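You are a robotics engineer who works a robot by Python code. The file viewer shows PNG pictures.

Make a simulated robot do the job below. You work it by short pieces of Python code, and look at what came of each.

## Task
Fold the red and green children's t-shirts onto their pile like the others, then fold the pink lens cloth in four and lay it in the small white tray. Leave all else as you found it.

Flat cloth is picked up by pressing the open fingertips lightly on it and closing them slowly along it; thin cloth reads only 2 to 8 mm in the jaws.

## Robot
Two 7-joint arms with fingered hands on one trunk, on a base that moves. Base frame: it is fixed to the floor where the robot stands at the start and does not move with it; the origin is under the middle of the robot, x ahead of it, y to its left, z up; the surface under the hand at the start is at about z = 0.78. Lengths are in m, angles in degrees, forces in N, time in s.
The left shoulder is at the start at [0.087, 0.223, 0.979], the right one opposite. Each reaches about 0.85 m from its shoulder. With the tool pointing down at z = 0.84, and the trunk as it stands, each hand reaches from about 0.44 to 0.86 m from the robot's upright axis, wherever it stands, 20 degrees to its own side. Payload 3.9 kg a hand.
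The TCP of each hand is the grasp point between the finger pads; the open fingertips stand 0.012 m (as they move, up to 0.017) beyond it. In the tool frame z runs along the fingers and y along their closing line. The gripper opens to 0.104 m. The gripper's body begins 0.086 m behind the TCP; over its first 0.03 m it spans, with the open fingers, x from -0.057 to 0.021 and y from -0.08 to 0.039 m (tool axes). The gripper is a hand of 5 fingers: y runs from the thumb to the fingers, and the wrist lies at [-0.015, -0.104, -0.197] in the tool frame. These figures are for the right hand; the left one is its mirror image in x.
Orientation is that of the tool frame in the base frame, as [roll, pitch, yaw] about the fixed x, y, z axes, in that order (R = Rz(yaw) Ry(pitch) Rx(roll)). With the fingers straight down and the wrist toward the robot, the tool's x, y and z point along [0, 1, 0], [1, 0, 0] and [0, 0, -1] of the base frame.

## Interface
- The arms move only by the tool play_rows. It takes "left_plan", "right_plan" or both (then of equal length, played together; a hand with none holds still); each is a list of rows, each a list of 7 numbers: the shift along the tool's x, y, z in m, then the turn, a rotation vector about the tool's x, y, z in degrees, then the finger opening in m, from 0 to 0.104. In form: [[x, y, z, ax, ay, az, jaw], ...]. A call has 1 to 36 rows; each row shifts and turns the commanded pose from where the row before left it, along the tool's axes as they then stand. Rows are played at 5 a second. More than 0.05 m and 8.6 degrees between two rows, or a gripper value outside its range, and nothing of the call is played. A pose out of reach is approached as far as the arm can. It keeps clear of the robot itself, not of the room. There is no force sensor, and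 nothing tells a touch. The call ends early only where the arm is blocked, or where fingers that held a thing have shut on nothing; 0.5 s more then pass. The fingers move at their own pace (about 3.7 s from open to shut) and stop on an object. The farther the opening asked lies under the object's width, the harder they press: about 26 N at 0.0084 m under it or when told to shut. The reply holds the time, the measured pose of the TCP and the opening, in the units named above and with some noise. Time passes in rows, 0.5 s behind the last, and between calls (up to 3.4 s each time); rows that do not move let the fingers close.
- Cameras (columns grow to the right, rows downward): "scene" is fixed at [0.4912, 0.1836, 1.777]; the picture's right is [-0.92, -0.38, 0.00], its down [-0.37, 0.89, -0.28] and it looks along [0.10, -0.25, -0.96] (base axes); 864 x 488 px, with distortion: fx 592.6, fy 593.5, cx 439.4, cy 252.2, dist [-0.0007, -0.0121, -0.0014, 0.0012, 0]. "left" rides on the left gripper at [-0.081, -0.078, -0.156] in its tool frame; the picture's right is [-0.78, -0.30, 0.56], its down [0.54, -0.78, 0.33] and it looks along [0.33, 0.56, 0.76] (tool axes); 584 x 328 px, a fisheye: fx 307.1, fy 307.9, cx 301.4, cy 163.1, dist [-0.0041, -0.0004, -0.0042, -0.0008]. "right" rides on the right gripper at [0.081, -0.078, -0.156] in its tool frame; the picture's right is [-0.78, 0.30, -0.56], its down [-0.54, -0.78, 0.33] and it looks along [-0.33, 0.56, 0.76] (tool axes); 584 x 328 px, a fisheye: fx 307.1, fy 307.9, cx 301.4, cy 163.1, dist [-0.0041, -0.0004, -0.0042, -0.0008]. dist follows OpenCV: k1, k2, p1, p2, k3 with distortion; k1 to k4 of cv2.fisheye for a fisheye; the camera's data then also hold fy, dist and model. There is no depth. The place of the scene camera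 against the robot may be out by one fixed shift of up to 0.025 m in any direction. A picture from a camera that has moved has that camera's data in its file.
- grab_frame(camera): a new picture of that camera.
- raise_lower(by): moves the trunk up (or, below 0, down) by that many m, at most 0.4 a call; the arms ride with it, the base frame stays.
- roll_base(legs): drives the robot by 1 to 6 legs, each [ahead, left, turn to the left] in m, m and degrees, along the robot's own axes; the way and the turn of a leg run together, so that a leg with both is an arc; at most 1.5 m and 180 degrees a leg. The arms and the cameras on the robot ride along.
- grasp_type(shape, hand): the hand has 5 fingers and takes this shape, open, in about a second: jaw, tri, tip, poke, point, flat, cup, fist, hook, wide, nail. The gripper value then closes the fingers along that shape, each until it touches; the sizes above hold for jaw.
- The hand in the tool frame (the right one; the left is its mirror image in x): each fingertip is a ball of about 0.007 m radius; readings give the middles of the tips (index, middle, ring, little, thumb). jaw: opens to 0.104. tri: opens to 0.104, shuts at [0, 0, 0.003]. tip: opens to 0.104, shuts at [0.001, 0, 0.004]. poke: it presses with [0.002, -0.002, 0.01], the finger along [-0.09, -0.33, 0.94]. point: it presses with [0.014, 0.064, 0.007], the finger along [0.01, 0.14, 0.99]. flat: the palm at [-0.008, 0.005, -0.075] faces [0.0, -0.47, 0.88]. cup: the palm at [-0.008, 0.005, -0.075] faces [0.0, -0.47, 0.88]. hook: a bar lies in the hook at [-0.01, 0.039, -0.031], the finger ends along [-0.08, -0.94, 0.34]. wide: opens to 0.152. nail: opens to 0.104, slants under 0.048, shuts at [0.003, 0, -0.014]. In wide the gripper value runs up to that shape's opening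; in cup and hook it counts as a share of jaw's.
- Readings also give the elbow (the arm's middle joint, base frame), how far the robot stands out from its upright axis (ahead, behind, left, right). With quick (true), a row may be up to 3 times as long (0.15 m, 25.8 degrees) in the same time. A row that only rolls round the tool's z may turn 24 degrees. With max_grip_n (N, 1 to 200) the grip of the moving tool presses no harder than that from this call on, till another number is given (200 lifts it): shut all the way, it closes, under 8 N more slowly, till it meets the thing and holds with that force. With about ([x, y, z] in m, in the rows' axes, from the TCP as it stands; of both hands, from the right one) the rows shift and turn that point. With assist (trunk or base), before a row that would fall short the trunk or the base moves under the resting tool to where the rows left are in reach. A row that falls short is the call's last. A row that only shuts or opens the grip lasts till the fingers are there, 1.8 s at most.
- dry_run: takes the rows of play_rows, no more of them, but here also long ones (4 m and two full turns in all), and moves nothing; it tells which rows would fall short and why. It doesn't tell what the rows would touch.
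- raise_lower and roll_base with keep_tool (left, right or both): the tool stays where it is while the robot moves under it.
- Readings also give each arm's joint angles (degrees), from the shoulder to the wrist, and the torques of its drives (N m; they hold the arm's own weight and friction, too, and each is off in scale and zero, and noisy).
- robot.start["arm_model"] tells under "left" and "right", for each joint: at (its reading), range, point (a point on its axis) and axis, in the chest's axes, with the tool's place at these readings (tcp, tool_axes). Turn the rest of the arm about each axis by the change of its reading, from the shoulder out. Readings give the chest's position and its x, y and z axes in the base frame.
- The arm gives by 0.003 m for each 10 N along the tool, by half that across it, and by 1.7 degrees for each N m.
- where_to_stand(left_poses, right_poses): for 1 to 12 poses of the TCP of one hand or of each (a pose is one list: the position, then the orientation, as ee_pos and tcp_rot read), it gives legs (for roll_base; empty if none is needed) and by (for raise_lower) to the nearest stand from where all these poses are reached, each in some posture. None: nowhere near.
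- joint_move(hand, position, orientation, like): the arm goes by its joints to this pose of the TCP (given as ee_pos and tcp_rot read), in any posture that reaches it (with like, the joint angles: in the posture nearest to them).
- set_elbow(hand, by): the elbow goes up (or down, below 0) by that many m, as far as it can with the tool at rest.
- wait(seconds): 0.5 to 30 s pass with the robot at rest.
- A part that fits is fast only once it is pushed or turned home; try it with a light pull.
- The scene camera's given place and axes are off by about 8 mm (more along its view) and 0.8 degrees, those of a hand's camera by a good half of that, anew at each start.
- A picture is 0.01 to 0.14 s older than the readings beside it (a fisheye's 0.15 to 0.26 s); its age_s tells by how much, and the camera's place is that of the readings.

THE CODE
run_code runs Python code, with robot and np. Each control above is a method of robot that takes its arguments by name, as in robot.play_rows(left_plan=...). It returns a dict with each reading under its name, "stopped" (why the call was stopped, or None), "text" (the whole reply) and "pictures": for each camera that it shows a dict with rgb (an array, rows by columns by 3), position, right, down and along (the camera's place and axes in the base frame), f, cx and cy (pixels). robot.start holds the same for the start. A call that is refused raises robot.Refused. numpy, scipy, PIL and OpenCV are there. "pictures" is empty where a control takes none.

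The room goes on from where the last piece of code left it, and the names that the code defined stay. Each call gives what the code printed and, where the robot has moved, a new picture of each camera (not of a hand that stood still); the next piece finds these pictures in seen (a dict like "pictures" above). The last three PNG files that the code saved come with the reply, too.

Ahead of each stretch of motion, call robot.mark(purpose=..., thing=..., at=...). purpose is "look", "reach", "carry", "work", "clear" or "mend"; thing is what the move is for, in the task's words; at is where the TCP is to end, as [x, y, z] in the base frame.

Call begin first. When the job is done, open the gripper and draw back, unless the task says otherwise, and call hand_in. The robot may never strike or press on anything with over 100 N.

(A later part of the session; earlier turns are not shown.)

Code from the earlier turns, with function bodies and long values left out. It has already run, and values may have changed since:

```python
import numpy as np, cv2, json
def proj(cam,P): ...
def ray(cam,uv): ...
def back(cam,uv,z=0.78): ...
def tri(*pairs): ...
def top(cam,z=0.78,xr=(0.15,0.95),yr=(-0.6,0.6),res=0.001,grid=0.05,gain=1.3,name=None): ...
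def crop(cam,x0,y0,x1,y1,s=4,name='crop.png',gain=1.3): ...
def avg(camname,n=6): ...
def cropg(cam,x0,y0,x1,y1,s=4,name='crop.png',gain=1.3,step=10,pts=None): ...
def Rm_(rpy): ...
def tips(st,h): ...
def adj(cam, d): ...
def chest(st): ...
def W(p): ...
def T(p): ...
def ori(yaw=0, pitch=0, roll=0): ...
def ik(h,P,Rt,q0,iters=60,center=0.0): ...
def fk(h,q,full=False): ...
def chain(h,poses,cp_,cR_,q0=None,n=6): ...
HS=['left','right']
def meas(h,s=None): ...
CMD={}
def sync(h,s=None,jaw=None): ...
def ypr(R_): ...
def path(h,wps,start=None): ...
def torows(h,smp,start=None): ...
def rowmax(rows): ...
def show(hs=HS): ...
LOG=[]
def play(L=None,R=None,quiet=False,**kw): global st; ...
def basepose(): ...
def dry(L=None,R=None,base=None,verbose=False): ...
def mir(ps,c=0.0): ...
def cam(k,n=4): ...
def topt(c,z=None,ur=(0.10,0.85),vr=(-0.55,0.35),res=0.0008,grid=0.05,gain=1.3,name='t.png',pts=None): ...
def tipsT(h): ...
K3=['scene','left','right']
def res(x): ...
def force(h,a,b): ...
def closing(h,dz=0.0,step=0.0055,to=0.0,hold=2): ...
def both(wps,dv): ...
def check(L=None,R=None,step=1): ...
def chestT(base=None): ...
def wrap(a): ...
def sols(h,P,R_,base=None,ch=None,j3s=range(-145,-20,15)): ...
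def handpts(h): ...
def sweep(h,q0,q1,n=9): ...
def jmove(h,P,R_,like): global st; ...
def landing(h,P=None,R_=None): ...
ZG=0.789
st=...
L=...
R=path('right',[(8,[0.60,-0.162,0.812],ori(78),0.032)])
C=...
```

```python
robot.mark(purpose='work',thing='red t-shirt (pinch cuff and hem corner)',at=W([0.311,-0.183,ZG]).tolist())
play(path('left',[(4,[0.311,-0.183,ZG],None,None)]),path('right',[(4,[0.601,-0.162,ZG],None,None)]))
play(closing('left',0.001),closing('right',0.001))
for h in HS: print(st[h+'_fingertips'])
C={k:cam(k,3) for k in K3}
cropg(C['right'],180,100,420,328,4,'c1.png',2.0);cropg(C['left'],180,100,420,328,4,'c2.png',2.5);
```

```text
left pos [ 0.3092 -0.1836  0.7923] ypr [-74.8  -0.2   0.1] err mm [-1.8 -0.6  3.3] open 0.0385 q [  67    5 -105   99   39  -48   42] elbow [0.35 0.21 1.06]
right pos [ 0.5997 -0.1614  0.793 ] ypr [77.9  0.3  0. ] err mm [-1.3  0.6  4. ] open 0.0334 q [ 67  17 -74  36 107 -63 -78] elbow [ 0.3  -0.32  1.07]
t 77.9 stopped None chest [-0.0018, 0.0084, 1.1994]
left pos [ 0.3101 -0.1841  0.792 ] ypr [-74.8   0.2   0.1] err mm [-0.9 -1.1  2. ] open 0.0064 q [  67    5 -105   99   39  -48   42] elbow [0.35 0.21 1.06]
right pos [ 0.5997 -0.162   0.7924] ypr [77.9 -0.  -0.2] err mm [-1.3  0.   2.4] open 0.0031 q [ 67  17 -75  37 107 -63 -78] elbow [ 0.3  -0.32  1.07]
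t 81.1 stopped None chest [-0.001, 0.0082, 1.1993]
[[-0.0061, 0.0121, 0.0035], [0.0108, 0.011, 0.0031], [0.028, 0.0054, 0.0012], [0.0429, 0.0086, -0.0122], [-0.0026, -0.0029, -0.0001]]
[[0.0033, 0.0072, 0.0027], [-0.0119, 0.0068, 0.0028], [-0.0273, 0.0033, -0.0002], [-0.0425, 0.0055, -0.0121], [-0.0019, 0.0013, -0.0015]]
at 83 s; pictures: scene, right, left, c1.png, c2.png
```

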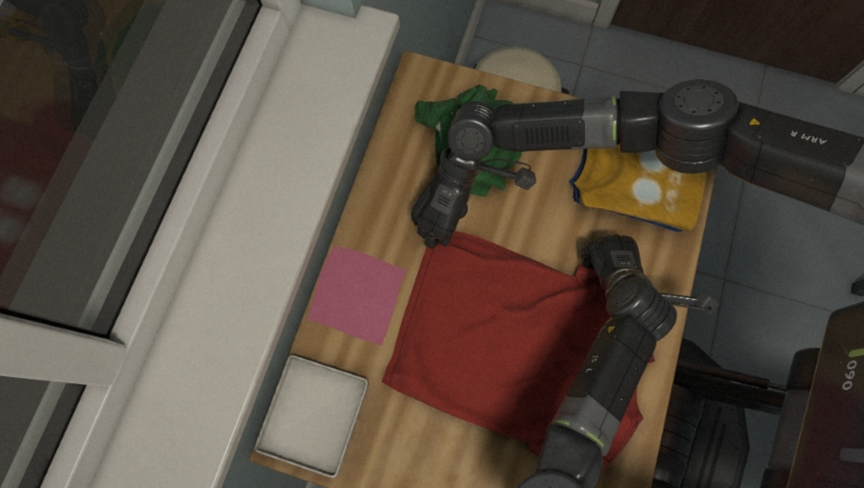

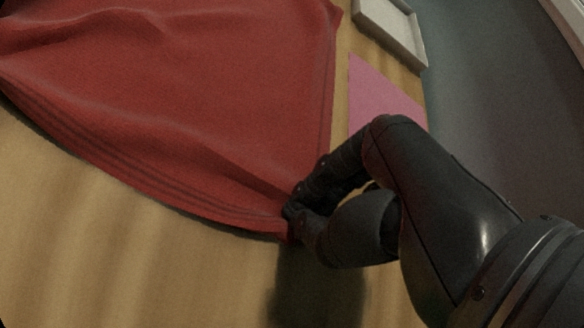

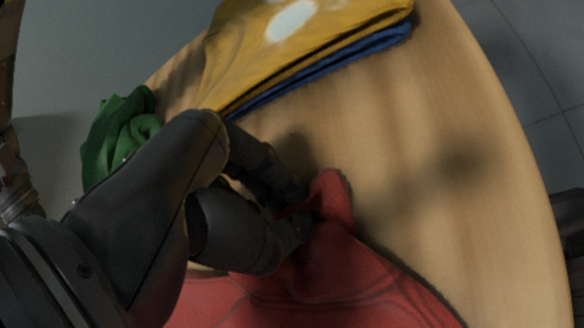

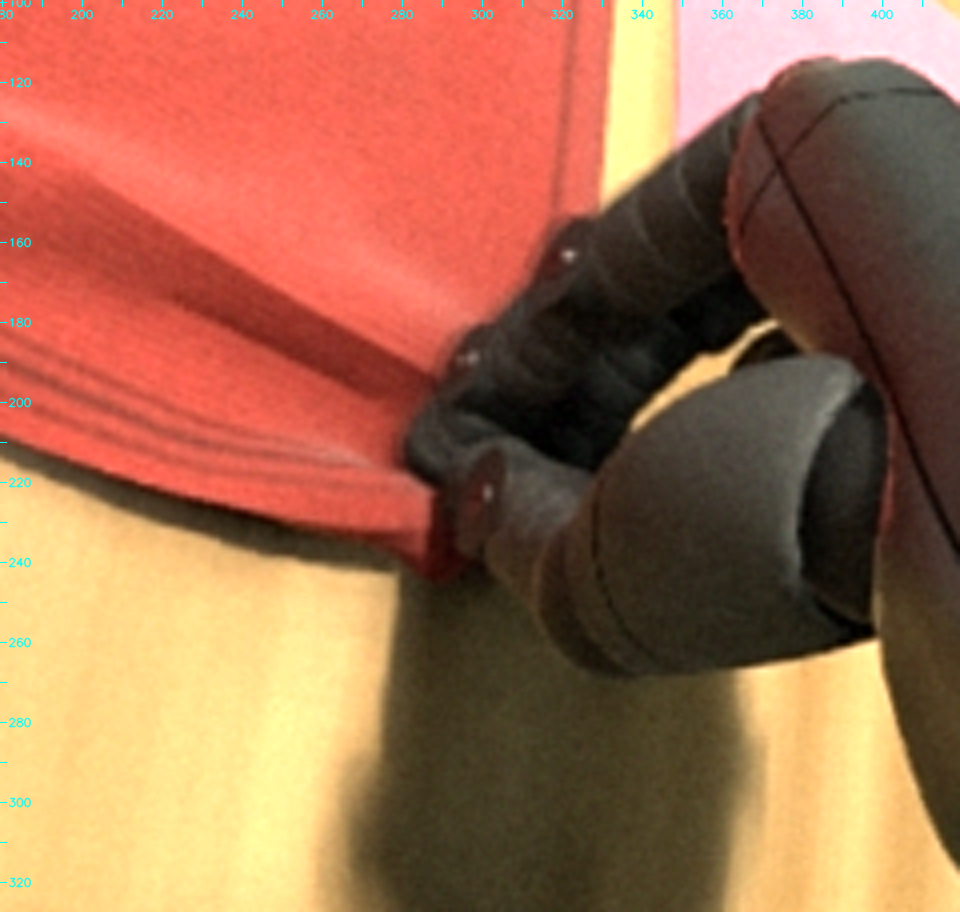

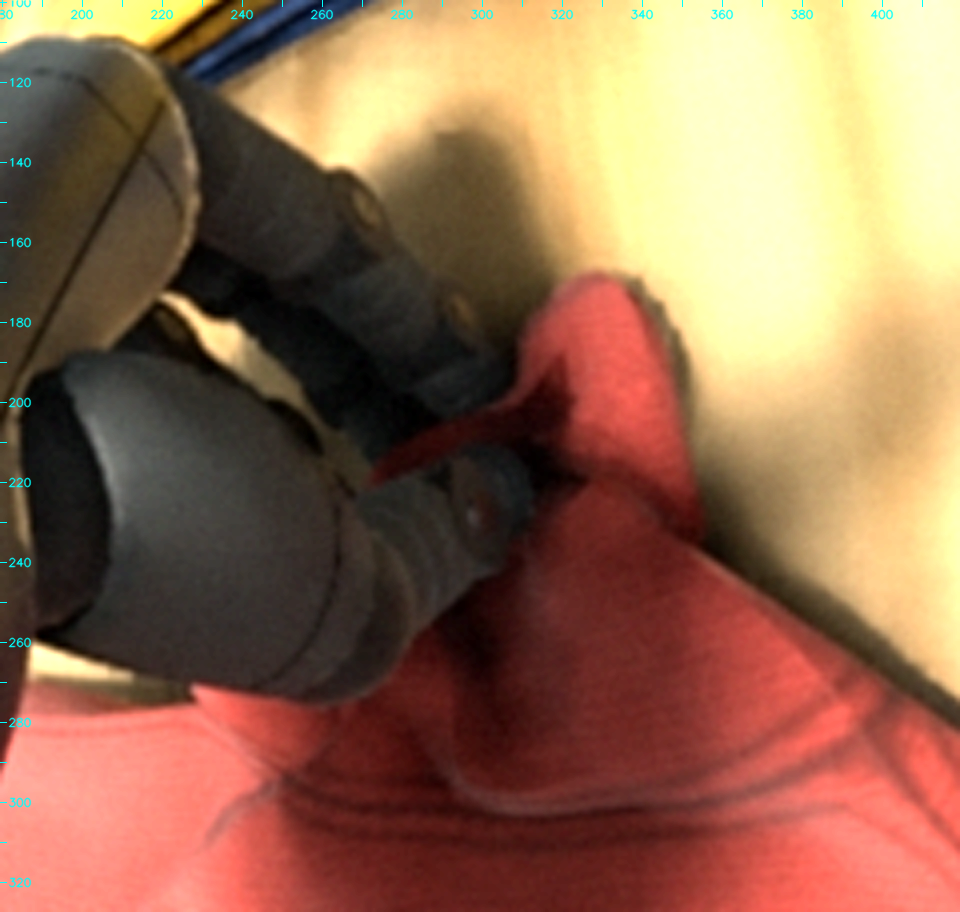

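```python
robot.mark(purpose='work',thing='red t-shirt (pull the right side flat)',at=W([0.293,-0.235,0.84]).tolist())
play(path('left',[(2,[0.31,-0.188,0.805],None,None),(5,[0.293,-0.232,0.84],ori(-68),None)]),path('right',[(2,[0.601,-0.163,0.802],None,None),(5,[0.601,-0.170,0.822],None,None)]))
for h in HS: print(st[h+'_fingertips'])
```

```text
left pos [ 0.2922 -0.2324  0.8395] ypr [-67.9  -0.    0.3] err mm [-0.8 -0.4 -0.5] open 0.0056 q [ 66  -4 -98  98  37 -61  49] elbow [0.35 0.16 1.06]
right pos [ 0.5994 -0.17    0.8235] ypr [77.9  0.1 -0.1] err mm [-1.6  0.   1.5] open 0.0 q [ 70  21 -77  43 109 -64 -74] elbow [ 0.3  -0.34  1.09]
t 85.2 stopped None chest [-0.0005, 0.0073, 1.1995]
[[-0.0048, 0.0116, 0.004], [0.0103, 0.0088, 0.0027], [0.028, 0.0048, 0.0011], [0.0436, 0.0075, -0.0121], [-0.0009, -0.0029, -0.0001]]
[[0.0051, -0.0008, 0.0013], [-0.0109, 0.0115, 0.0072], [-0.0271, -0.0003, 0.0001], [-0.0424, 0.002, -0.0121], [-0.0043, 0.0062, -0.0032]]
at 85 s; pictures: scene, right, left
```

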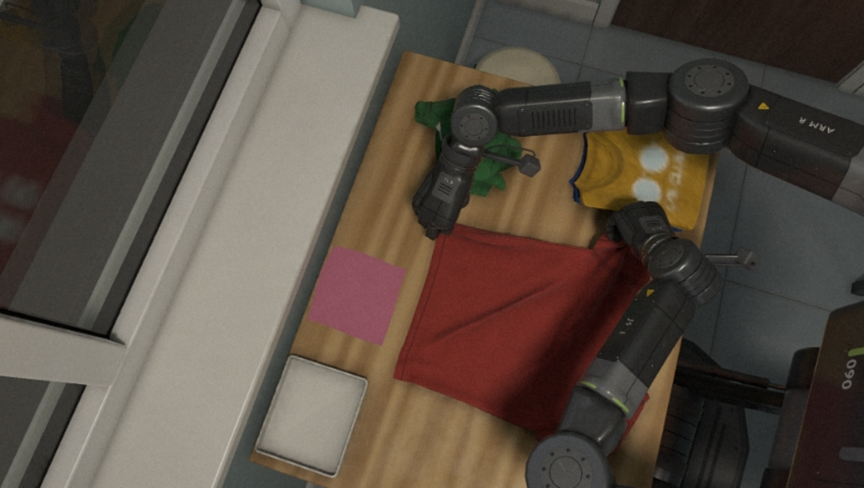

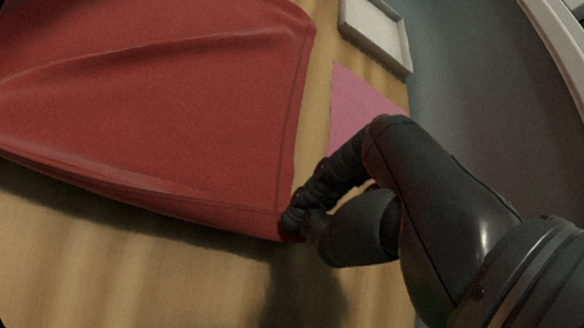

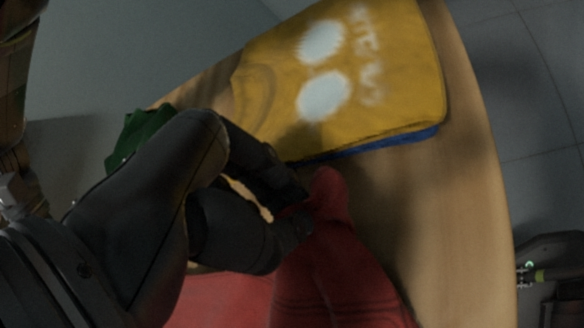

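```python
C={k:cam(k,4) for k in K3}
cropg(C['right'],220,150,380,290,7,'c1.png',2.6)
topt(C['scene'],ur=(0.1,0.7),vr=(-0.33,0.3),res=0.0006,gain=2,name='c2.png',pts=tipsT('right'));
```

```text
at 88 s; pictures: c1.png, c2.png
```

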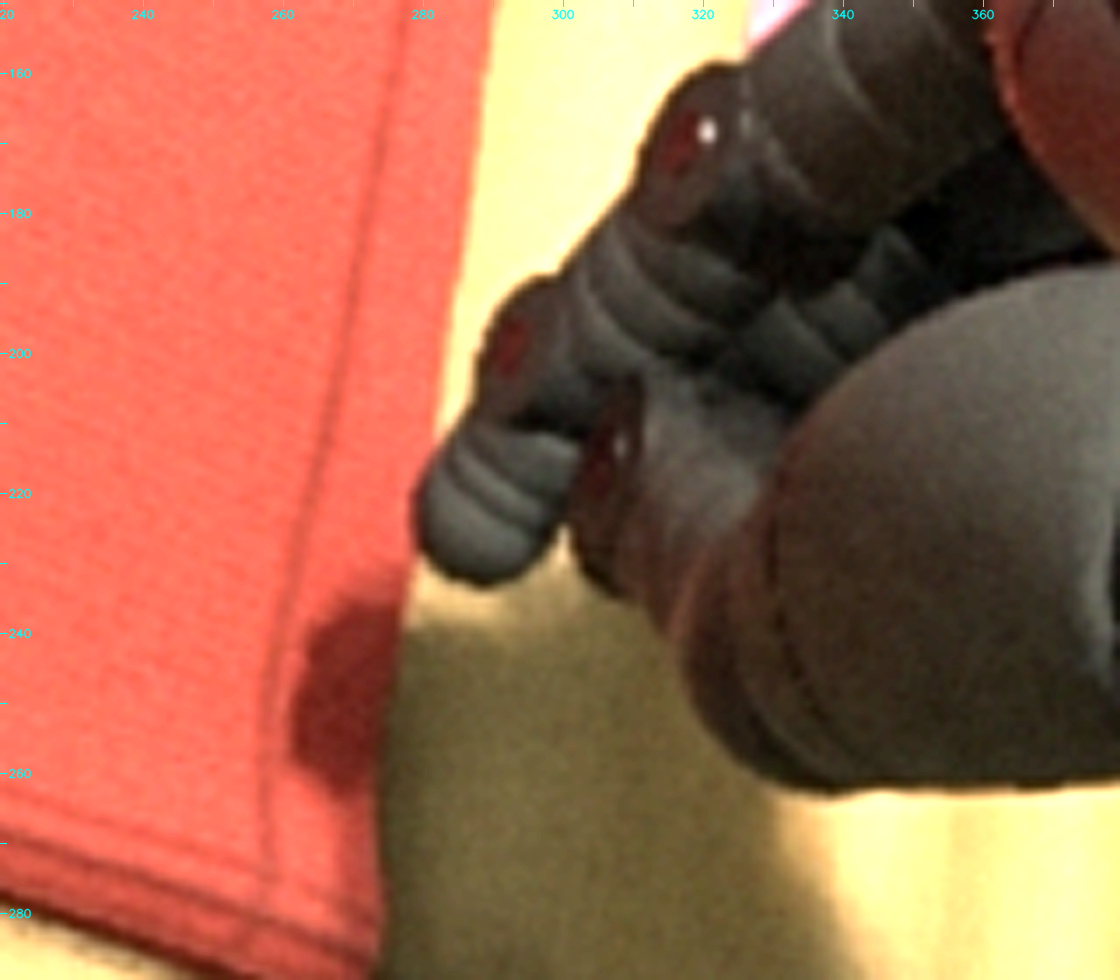

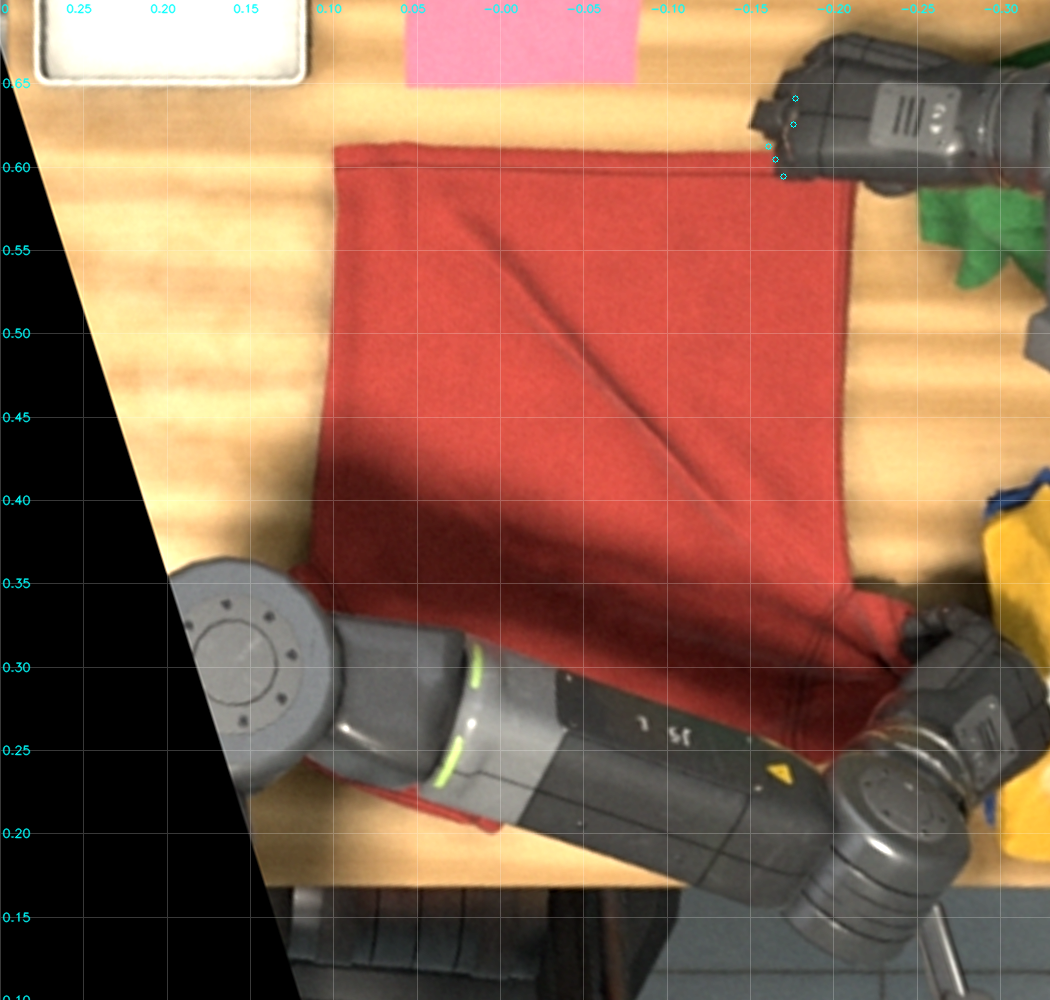

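```python
robot.mark(purpose='mend',thing='red t-shirt (grip the right hem corner again)',at=W([0.584,-0.180,ZG]).tolist())
play(None,path('right',[(7,[0.584,-0.180,0.808],ori(80),0.042),(4,[0.584,-0.180,ZG],None,0.042)]))
c=cam('right',2); topt(c,ur=(0.5,0.65),vr=(-0.27,-0.07),res=0.0003,gain=2,name='c3.png',pts=tipsT('right'))
play(None,closing('right',0.001)); print(st['right_fingertips'])
c=cam('right',3); cropg(c,180,100,420,328,4,'c1.png',2.0);
```

```text
right pos [ 0.5831 -0.1796  0.7929] ypr [80.1  0.4  0. ] err mm [-0.9  0.4  3.9] open 0.043 q [ 66  22 -76  43 109 -63 -78] elbow [ 0.29 -0.34  1.07]
t 89.9 stopped None chest [-0.001, 0.0075, 1.1996]
right pos [ 0.5831 -0.18    0.7929] ypr [80.   0.3  0. ] err mm [-0.9 -0.   2.9] open 0.0035 q [ 66  22 -76  43 109 -63 -78] elbow [ 0.29 -0.34  1.07]
t 92.6 stopped None chest [-0.001, 0.0075, 1.1995]
[[0.0043, 0.0107, 0.0043], [-0.0106, 0.0071, 0.0027], [-0.0266, 0.0039, 0.0006], [-0.0432, 0.006, -0.0122], [0.0003, 0.0011, -0.0015]]
at 93 s; pictures: scene, right, c3.png, c1.png
```

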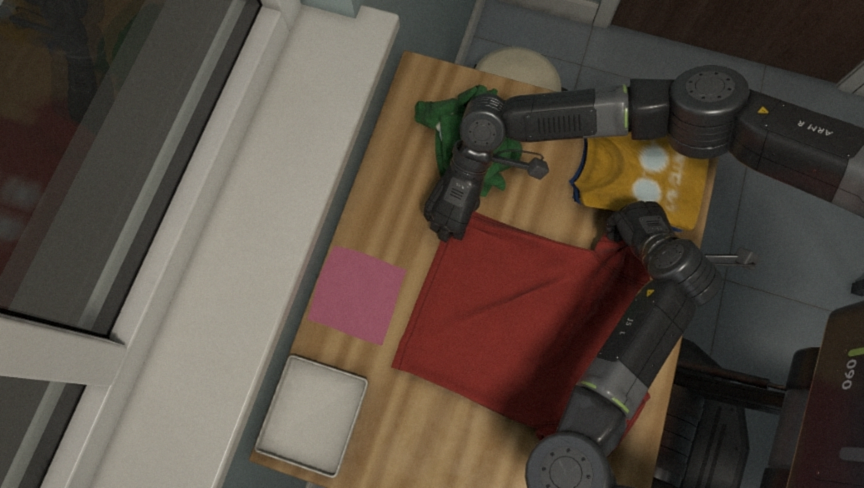

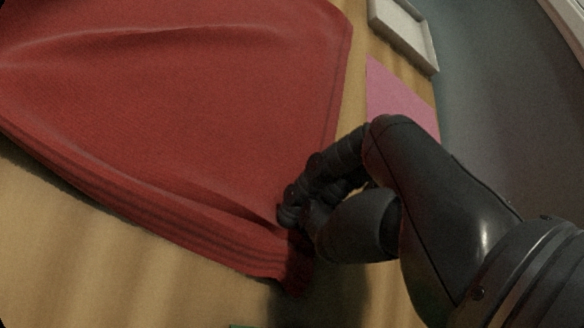

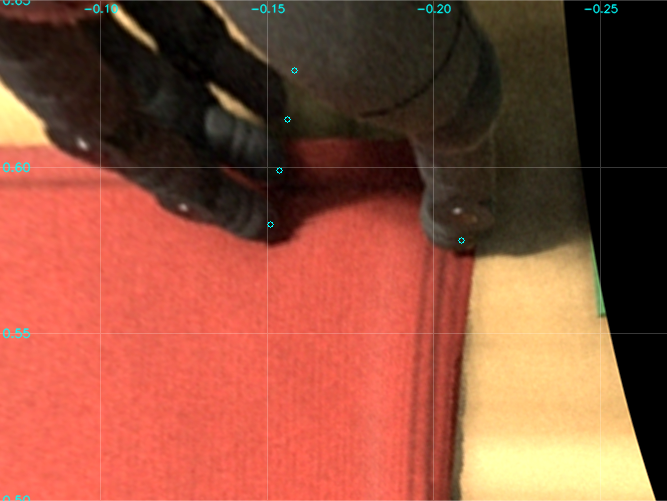

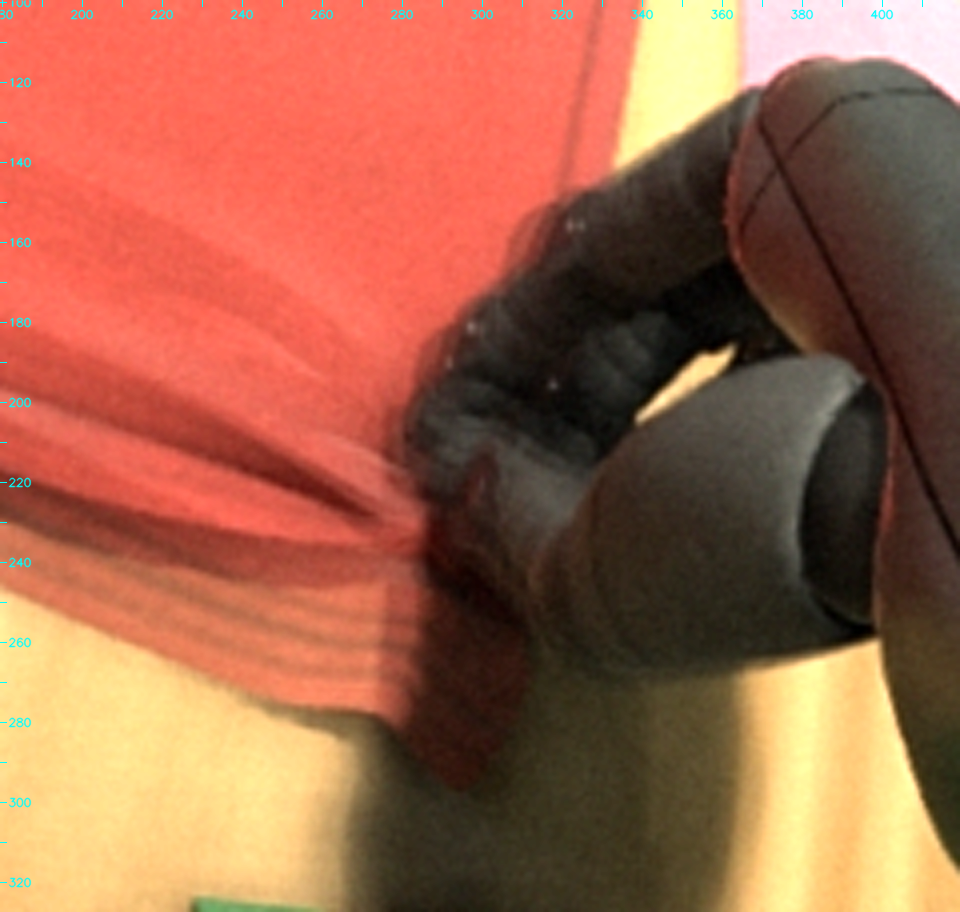

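```python
c=cam('right',3); cropg(c,180,100,420,328,4,'c1.png',2.0)
st=robot.wait(seconds=0.5) if False else st
for s in LOG:
    if 'right_fingertips' in s: print(s['t'],s['right_opening'],[ (f[1],f[2]) for f in np.array(s['right_fingertips'])[[0,1,4]].tolist()],'|',s['left_opening'],[ (f[1],f[2]) for f in np.array(s['left_fingertips'])[[0,1,4]].tolist()])
```

```text
9.3 0.0433 [(0.0286, 0.0041), (0.0287, 0.0033), (-0.0305, 0.0033)] | 0.0448 [(0.0301, 0.0034), (0.0291, 0.0044), (-0.0301, 0.0026)]
10.6 0.0438 [(0.0286, 0.0041), (0.0287, 0.0033), (-0.0305, 0.0033)] | 0.0448 [(0.0301, 0.0034), (0.0291, 0.0044), (-0.0301, 0.0026)]
14.7 0.0076 [(0.0132, 0.0047), (0.0098, 0.0032), (0.0016, -0.0015)] | 0.0074 [(0.0133, 0.0036), (0.0105, 0.0027), (0.0, -0.0011)]
18.1 0.0026 [(0.0115, 0.0041), (0.0091, 0.0041), (0.0041, -0.0013)] | 0.0055 [(0.0134, 0.0037), (0.0093, 0.003), (0.0003, -0.0016)]
21.5 0.0025 [(0.0115, 0.0041), (0.0091, 0.0041), (0.0041, -0.0013)] | 0.0056 [(0.0134, 0.0037), (0.0093, 0.003), (0.0005, -0.0012)]
26.3 0.0025 [(0.0115, 0.0041), (0.0091, 0.0041), (0.0041, -0.0013)] | 0.0056 [(0.0134, 0.0037), (0.0093, 0.003), (-0.0003, -0.0009)]
29.5 0.0024 [(0.0115, 0.0041), (0.0103, 0.0035), (0.0041, -0.0013)] | 0.0056 [(0.0134, 0.0037), (0.0093, 0.003), (-0.0003, -0.0009)]
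34.0 0.0024 [(0.0115, 0.0041), (0.0103, 0.0035), (0.0041, -0.0013)] | 0.0054 [(0.0134, 0.0037), (0.0093, 0.003), (-0.0003, -0.0009)]
38.3 0.0434 [(0.0286, 0.004), (0.0293, 0.0038), (-0.0295, 0.0026)] | 0.0054 [(0.0134, 0.0037), (0.0093, 0.003), (-0.0003, -0.0009)]
46.9 0.044 [(0.0286, 0.0044), (0.0294, 0.0035), (-0.0306, 0.0028)] | 0.0054 [(0.0134, 0.0037), (0.0093, 0.003), (-0.0003, -0.0009)]
49.6 0.0056 [(0.0086, 0.0039), (0.0088, 0.0023), (-0.0011, 0.0007)] | 0.0054 [(0.0134, 0.0037), (0.0093, 0.003), (-0.0003, -0.0009)]
51.8 0.0046 [(0.0092, 0.0037), (0.0082, 0.0027), (-0.001, -0.0001)] | 0.0054 [(0.0134, 0.0037), (0.0093, 0.003), (-0.0003, -0.0009)]
58.5 0.0046 [(0.0082, 0.0023), (0.0082, 0.0027), (-0.001, -0.0001)] | 0.043 [(0.0291, 0.0038), (0.0287, 0.004), (-0.0304, 0.0032)]
60.4 0.0046 [(0.0082, 0.0023), (0.0082, 0.0027), (-0.001, -0.0001)] | 0.0433 [(0.0275, 0.0033), (0.0284, 0.0042), (-0.0304, 0.0032)]
63.1 0.0046 [(0.0082, 0.0023), (0.0082, 0.0027), (-0.001, -0.0001)] | 0.0055 [(0.0112, 0.0048), (0.008, 0.0037), (-0.0032, -0.0002)]
65.7 0.0044 [(0.0082, 0.0023), (0.0082, 0.0027), (-0.001, -0.0001)] | 0.0047 [(0.012, 0.0037), (0.0074, 0.0029), (-0.0004, 0.0003)]
71.8 0.0433 [(0.0302, 0.0042), (0.0296, 0.0035), (-0.0296, 0.0033)] | 0.0478 [(0.0312, 0.0041), (0.0297, 0.0035), (-0.0305, 0.0026)]
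76.6 0.033 [(0.0231, 0.0049), (0.0234, 0.0038), (-0.0242, 0.0022)] | 0.0382 [(0.0255, 0.0036), (0.0248, 0.0043), (-0.0269, 0.0029)]
77.9 0.0334 [(0.0231, 0.0049), (0.0216, 0.0029), (-0.0242, 0.0022)] | 0.0385 [(0.0255, 0.0036), (0.0248, 0.0043), (-0.0269, 0.0029)]
81.1 0.0031 [(0.0072, 0.0027), (0.0068, 0.0028), (0.0013, -0.0015)] | 0.0064 [(0.0121, 0.0035), (0.011, 0.0031), (-0.0029, -0.0001)]
85.2 0.0 [(-0.0008, 0.0013), (0.0115, 0.0072), (0.0062, -0.0032)] | 0.0056 [(0.0116, 0.004), (0.0088, 0.0027), (-0.0029, -0.0001)]
89.9 0.043 [(0.0281, 0.0044), (0.0283, 0.004), (-0.0292, 0.0035)] | 0.0055 [(0.0116, 0.004), (0.0088, 0.0027), (-0.0029, -0.0001)]
92.6 0.0035 [(0.0107, 0.0043), (0.0071, 0.0027), (0.0011, -0.0015)] | 0.0055 [(0.0116, 0.004), (0.0088, 0.0027), (-0.0029, -0.0001)]
at 94 s; pictures: c1.png
```

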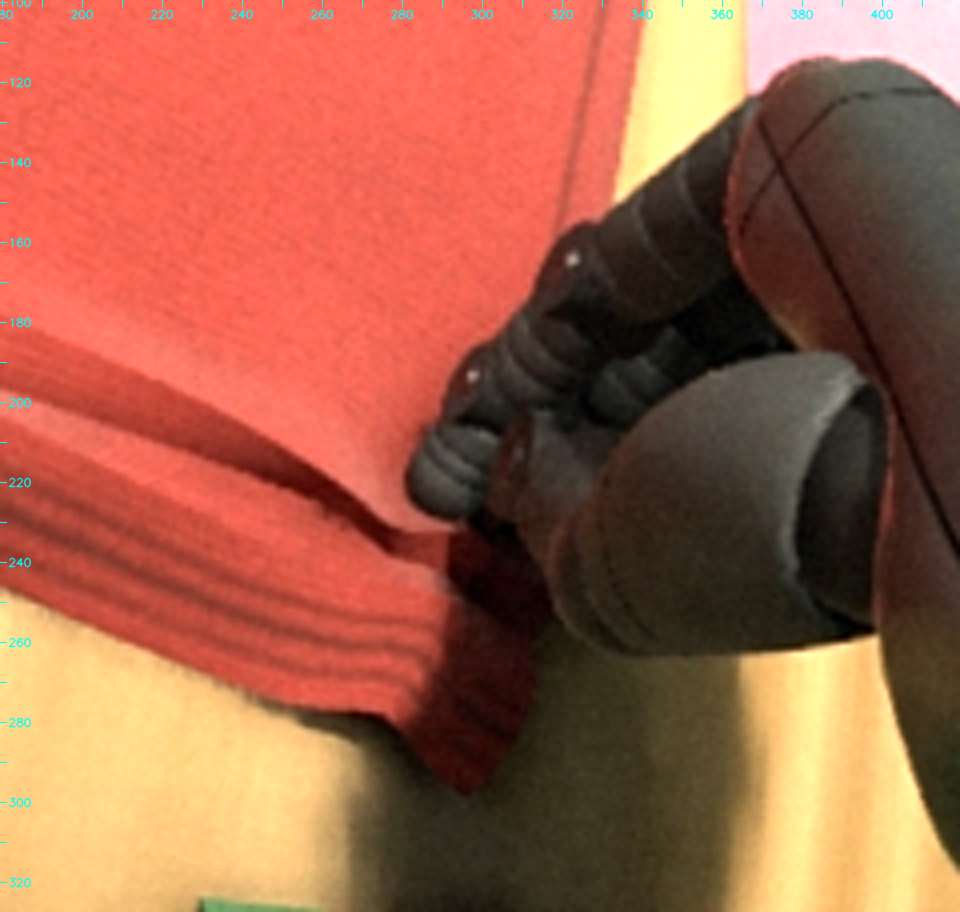

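```python
robot.mark(purpose='mend',thing='red t-shirt (grip the right hem corner again)',at=W([0.584,-0.186,ZG]).tolist())
play(None,path('right',[(2,[0.584,-0.181,0.804],None,0.008),(7,[0.584,-0.186,0.808],ori(80,5),0.046)]))
c=cam('right',3); topt(c,ur=(0.5,0.65),vr=(-0.27,-0.07),res=0.0003,gain=2,name='c3.png',pts=landing('right'))
print(np.round(tipsT('right'),4))
```

```text
right pos [ 0.5825 -0.1865  0.8091] ypr [80.   5.1 -0.3] err mm [-1.5 -0.5  1.1] open 0.0433 q [ 65  25 -72  45 111 -64 -80] elbow [ 0.28 -0.36  1.07]
t 96.1 stopped None chest [-0.0005, 0.0072, 1.1995]
[[ 0.5808 -0.1557  0.8083]
 [ 0.5989 -0.1592  0.8074]
 [ 0.6138 -0.1623  0.8127]
 [ 0.63   -0.1622  0.8245]
 [ 0.5781 -0.2164  0.8038]]
at 96 s; pictures: scene, right, c3.png
```

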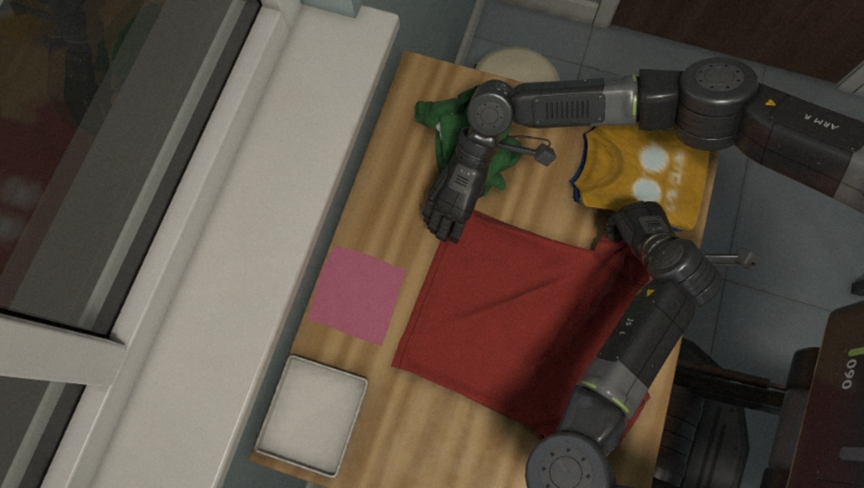

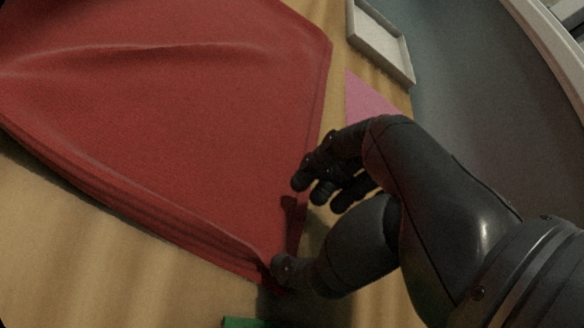

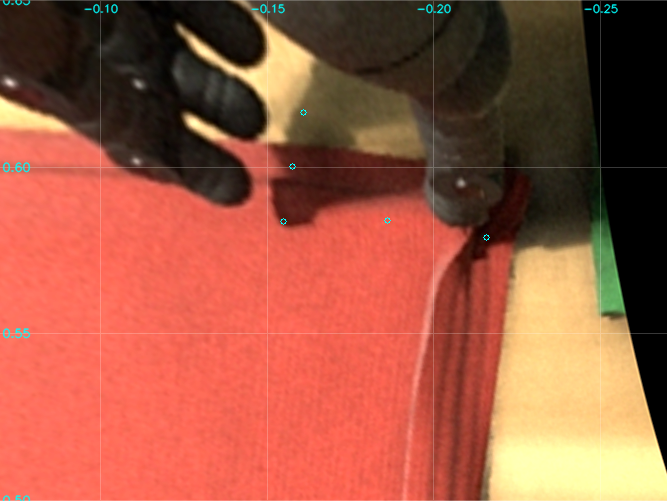

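```python
play(None,path('right',[(4,[0.578,-0.187,0.7885],ori(80,3.5),0.046)]))
print(np.round(tipsT('right'),4))
play(None,closing('right',0.0,hold=3),max_grip_n=12); print(st['right_fingertips'])
c=cam('right',1); cropg(c,180,100,420,328,4,'c1.png',2.0);
```

```text
right pos [ 0.578  -0.1868  0.7946] ypr [80.1  3.4 -0.2] err mm [0.  0.2 6.1] open 0.0457 q [ 64  24 -73  44 110 -64 -81] elbow [ 0.28 -0.36  1.07]
t 97.5 stopped None chest [-0.0018, 0.0077, 1.1996]
[[ 0.5775 -0.156   0.7925]
 [ 0.5943 -0.1596  0.792 ]
 [ 0.6094 -0.1625  0.7972]
 [ 0.6256 -0.162   0.809 ]
 [ 0.574  -0.217   0.7907]]
right pos [ 0.5768 -0.1861  0.7917] ypr [80.1  3.8 -0.1] err mm [-1.2  0.9  3.2] open 0.011 q [ 64  24 -73  44 110 -64 -81] elbow [ 0.28 -0.36  1.06]
t 101.0 stopped None chest [-0.0012, 0.0074, 1.1995]
[[0.0056, 0.0111, 0.0025], [-0.0105, 0.0118, 0.0032], [-0.0269, 0.0077, 0.0018], [-0.0433, 0.0105, -0.0116], [0.001, -0.0044, -0.0002]]
at 101 s; pictures: scene, right, c1.png
```

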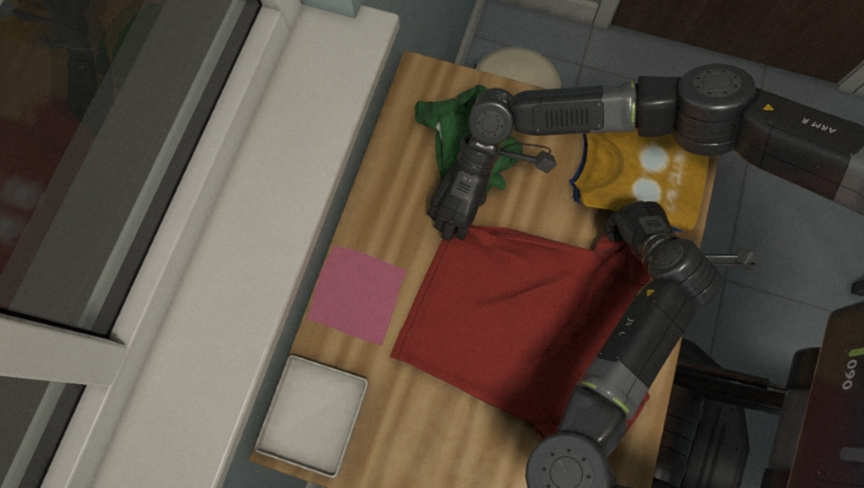

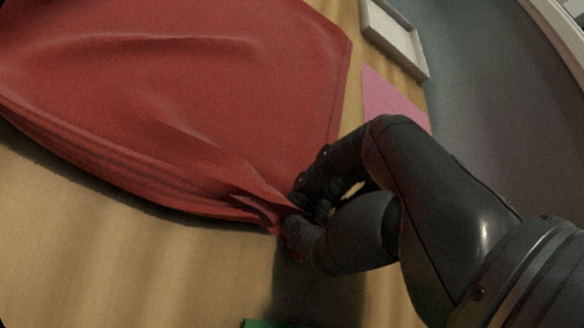

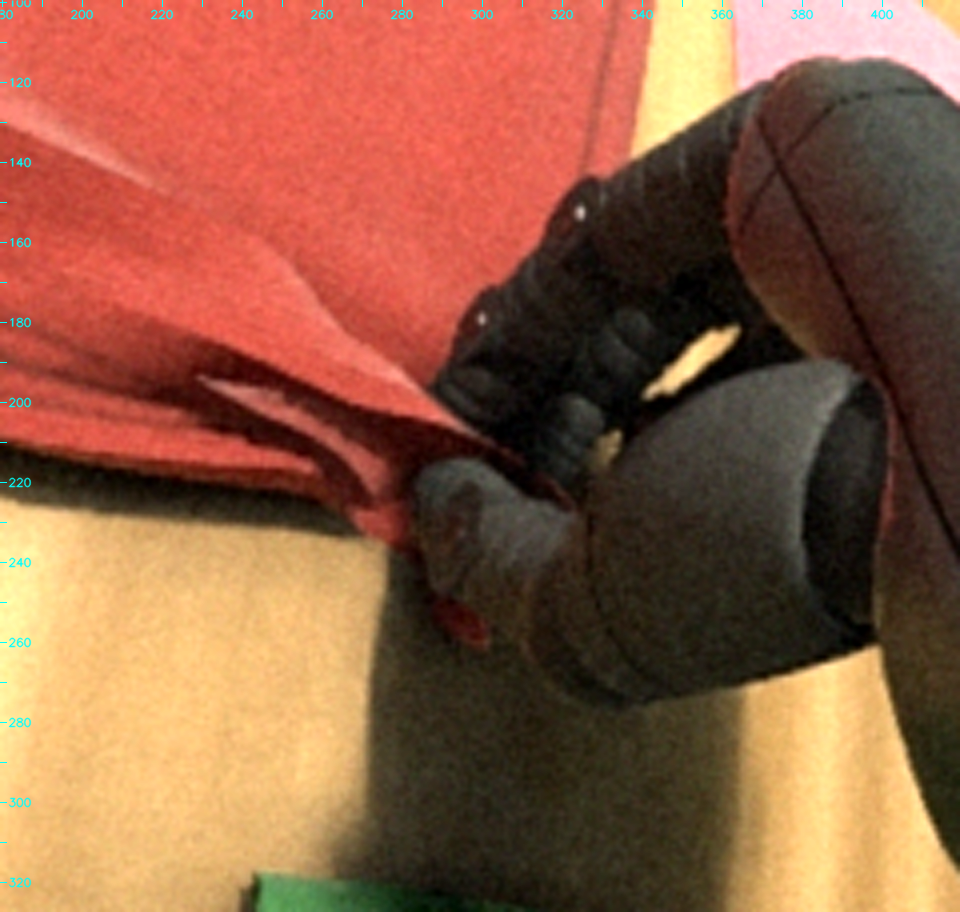

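```python
L=path('left',[(5,[0.295,-0.24,0.872],ori(-70),None)]);R=path('right',[(5,[0.58,-0.175,0.828],ori(80,0),None)])
def roll(du,dv,turn=0,keep=None):
    global st
    hd=np.radians(st['robot x, y, heading'][2]-5); a=du*np.cos(hd)+dv*np.sin(hd); l=-du*np.sin(hd)+dv*np.cos(hd)
    kw={'keep_tool':keep} if keep else {}
    st=robot.roll_base(legs=[[float(a),float(l),float(turn)]],**kw); print('base',np.round(basepose()[0],3),round(basepose()[1],1),st['stopped'])
    for h in HS: sync(h)
if check(L,R):
    robot.mark(purpose='work',thing='red t-shirt (pull it flat)',at=W([0.295,-0.29,0.872]).tolist())
    play(L,R); print(st['right_fingertips'])
    if st['right_opening']>0.003:
        roll(0,-0.055); show()
    C={k:cam(k,3) for k in K3}
    topt(C['scene'],ur=(0.1,0.7),vr=(-0.38,0.25),res=0.0006,gain=2,name='c2.png')
```

```text
dry: every row is in reach
left pos [ 0.2942 -0.2405  0.8716] ypr [-69.8  -0.1   0.2] err mm [-0.8 -0.5 -0.4] open 0.0055 q [ 66  -4 -93  99  41 -65  43] elbow [0.35 0.16 1.06]
right pos [ 0.5784 -0.1749  0.8294] ypr [80.1  0.1 -0.1] err mm [-1.6  0.1  1.4] open 0.007 q [ 69  26 -78  52 108 -63 -71] elbow [ 0.29 -0.37  1.09]
t 102.6 stopped None chest [-0.0007, 0.0072, 1.1998]
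[[0.007, 0.0116, 0.0035], [-0.0107, 0.0097, 0.0028], [-0.0273, 0.006, 0.0], [-0.0413, 0.0073, -0.0114], [0.0012, -0.0035, 0.0012]]
base [ 0.024 -0.048  0.   ] -5.0 None
left pos [ 0.2938 -0.2961  0.8717] ypr [-69.8  -0.1   0.2] err mm [0. 0. 0.] open 0.0055 q [ 66  -4 -93  99  41 -65  43] elbow [0.35 0.1  1.06]
right pos [ 0.5781 -0.2305  0.8293] ypr [80.1  0.2 -0.1] err mm [0. 0. 0.] open 0.006 q [ 69  26 -78  52 108 -63 -71] elbow [ 0.29 -0.42  1.09]
t 105.7 stopped None chest [0.004, -0.0484, 1.1998]
at 106 s; pictures: scene, right, left, c2.png
```

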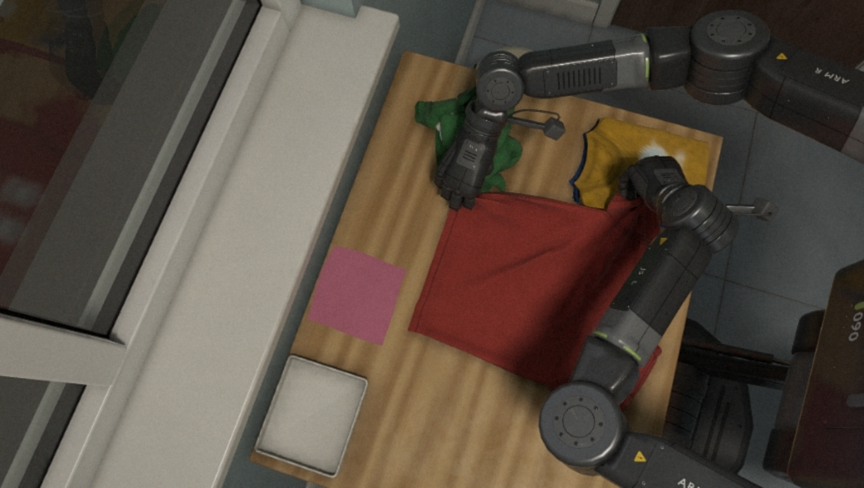

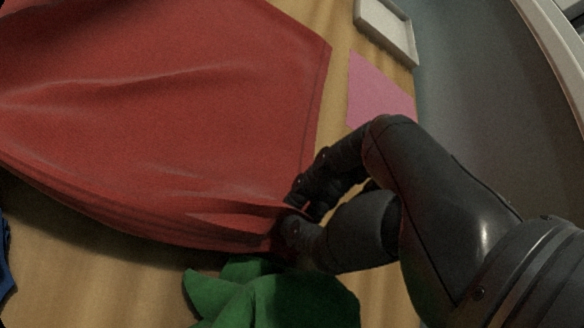

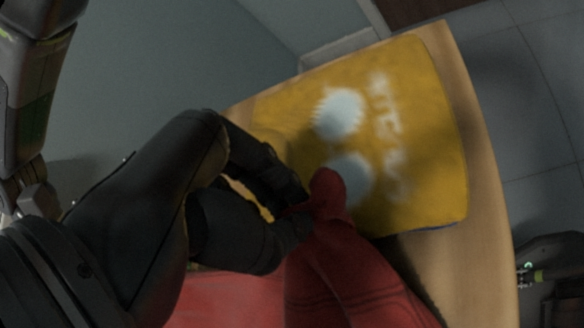

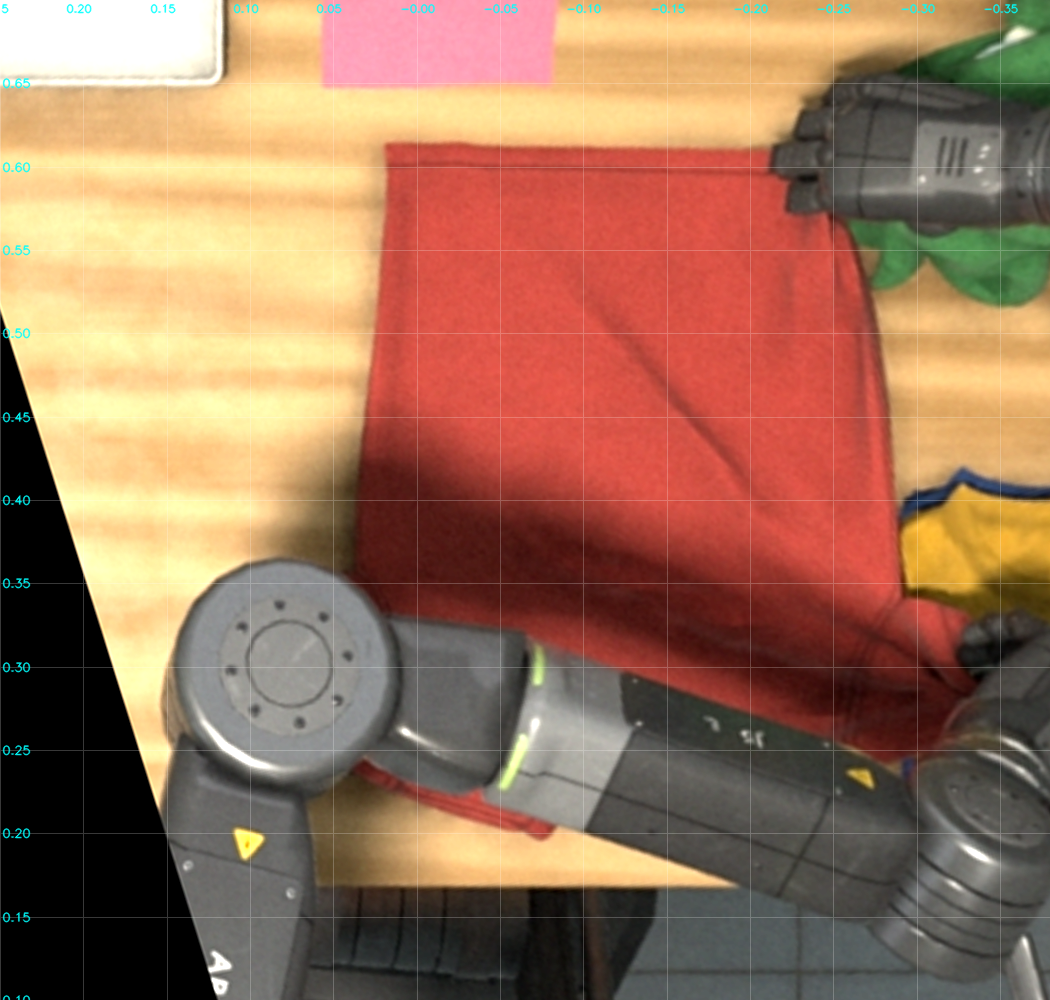

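```python
for h in HS: CMD[h][2]=0.0
L=path('left',[(5,[0.298,-0.218,0.89],ori(-85,8),None),(4,[0.30,-0.152,0.865],ori(-95,18),None),(4,[0.302,-0.112,0.812],ori(-100,25),None)])
R=path('right',[(5,[0.577,-0.215,0.83],ori(80,-10),None),(4,[0.575,-0.197,0.822],ori(80,-20),None),(4,[0.573,-0.183,0.81],ori(80,-28),None)])
if check(L,R):
    robot.mark(purpose='work',thing='red t-shirt (fold the right side in)',at=W([0.302,-0.112,0.812]).tolist())
    play(L,R)
    C={k:cam(k,3) for k in K3}
    topt(C['scene'],ur=(0.1,0.7),vr=(-0.38,0.25),res=0.0006,gain=2,name='c2.png')
    cropg(C['right'],100,80,420,328,3,'c1.png',2.0)
```

```text
dry: every row is in reach
left pos [ 0.302  -0.1116  0.8121] ypr [-100.    25.1   -0.2] err mm [0.  0.4 0.1] open 0.0034 q [  90   23 -140  109   73   19   -6] elbow [0.37 0.26 1.17]
right pos [ 0.5734 -0.1824  0.8101] ypr [ 79.9 -28.3   0.1] err mm [0.4 0.6 0.1] open 0.0046 q [ 76   8 -93  45  90 -70 -49] elbow [ 0.33 -0.33  1.11]
t 109.6 stopped None chest [0.0046, -0.0452, 1.1989]
at 110 s; pictures: scene, right, left, c2.png, c1.png
```

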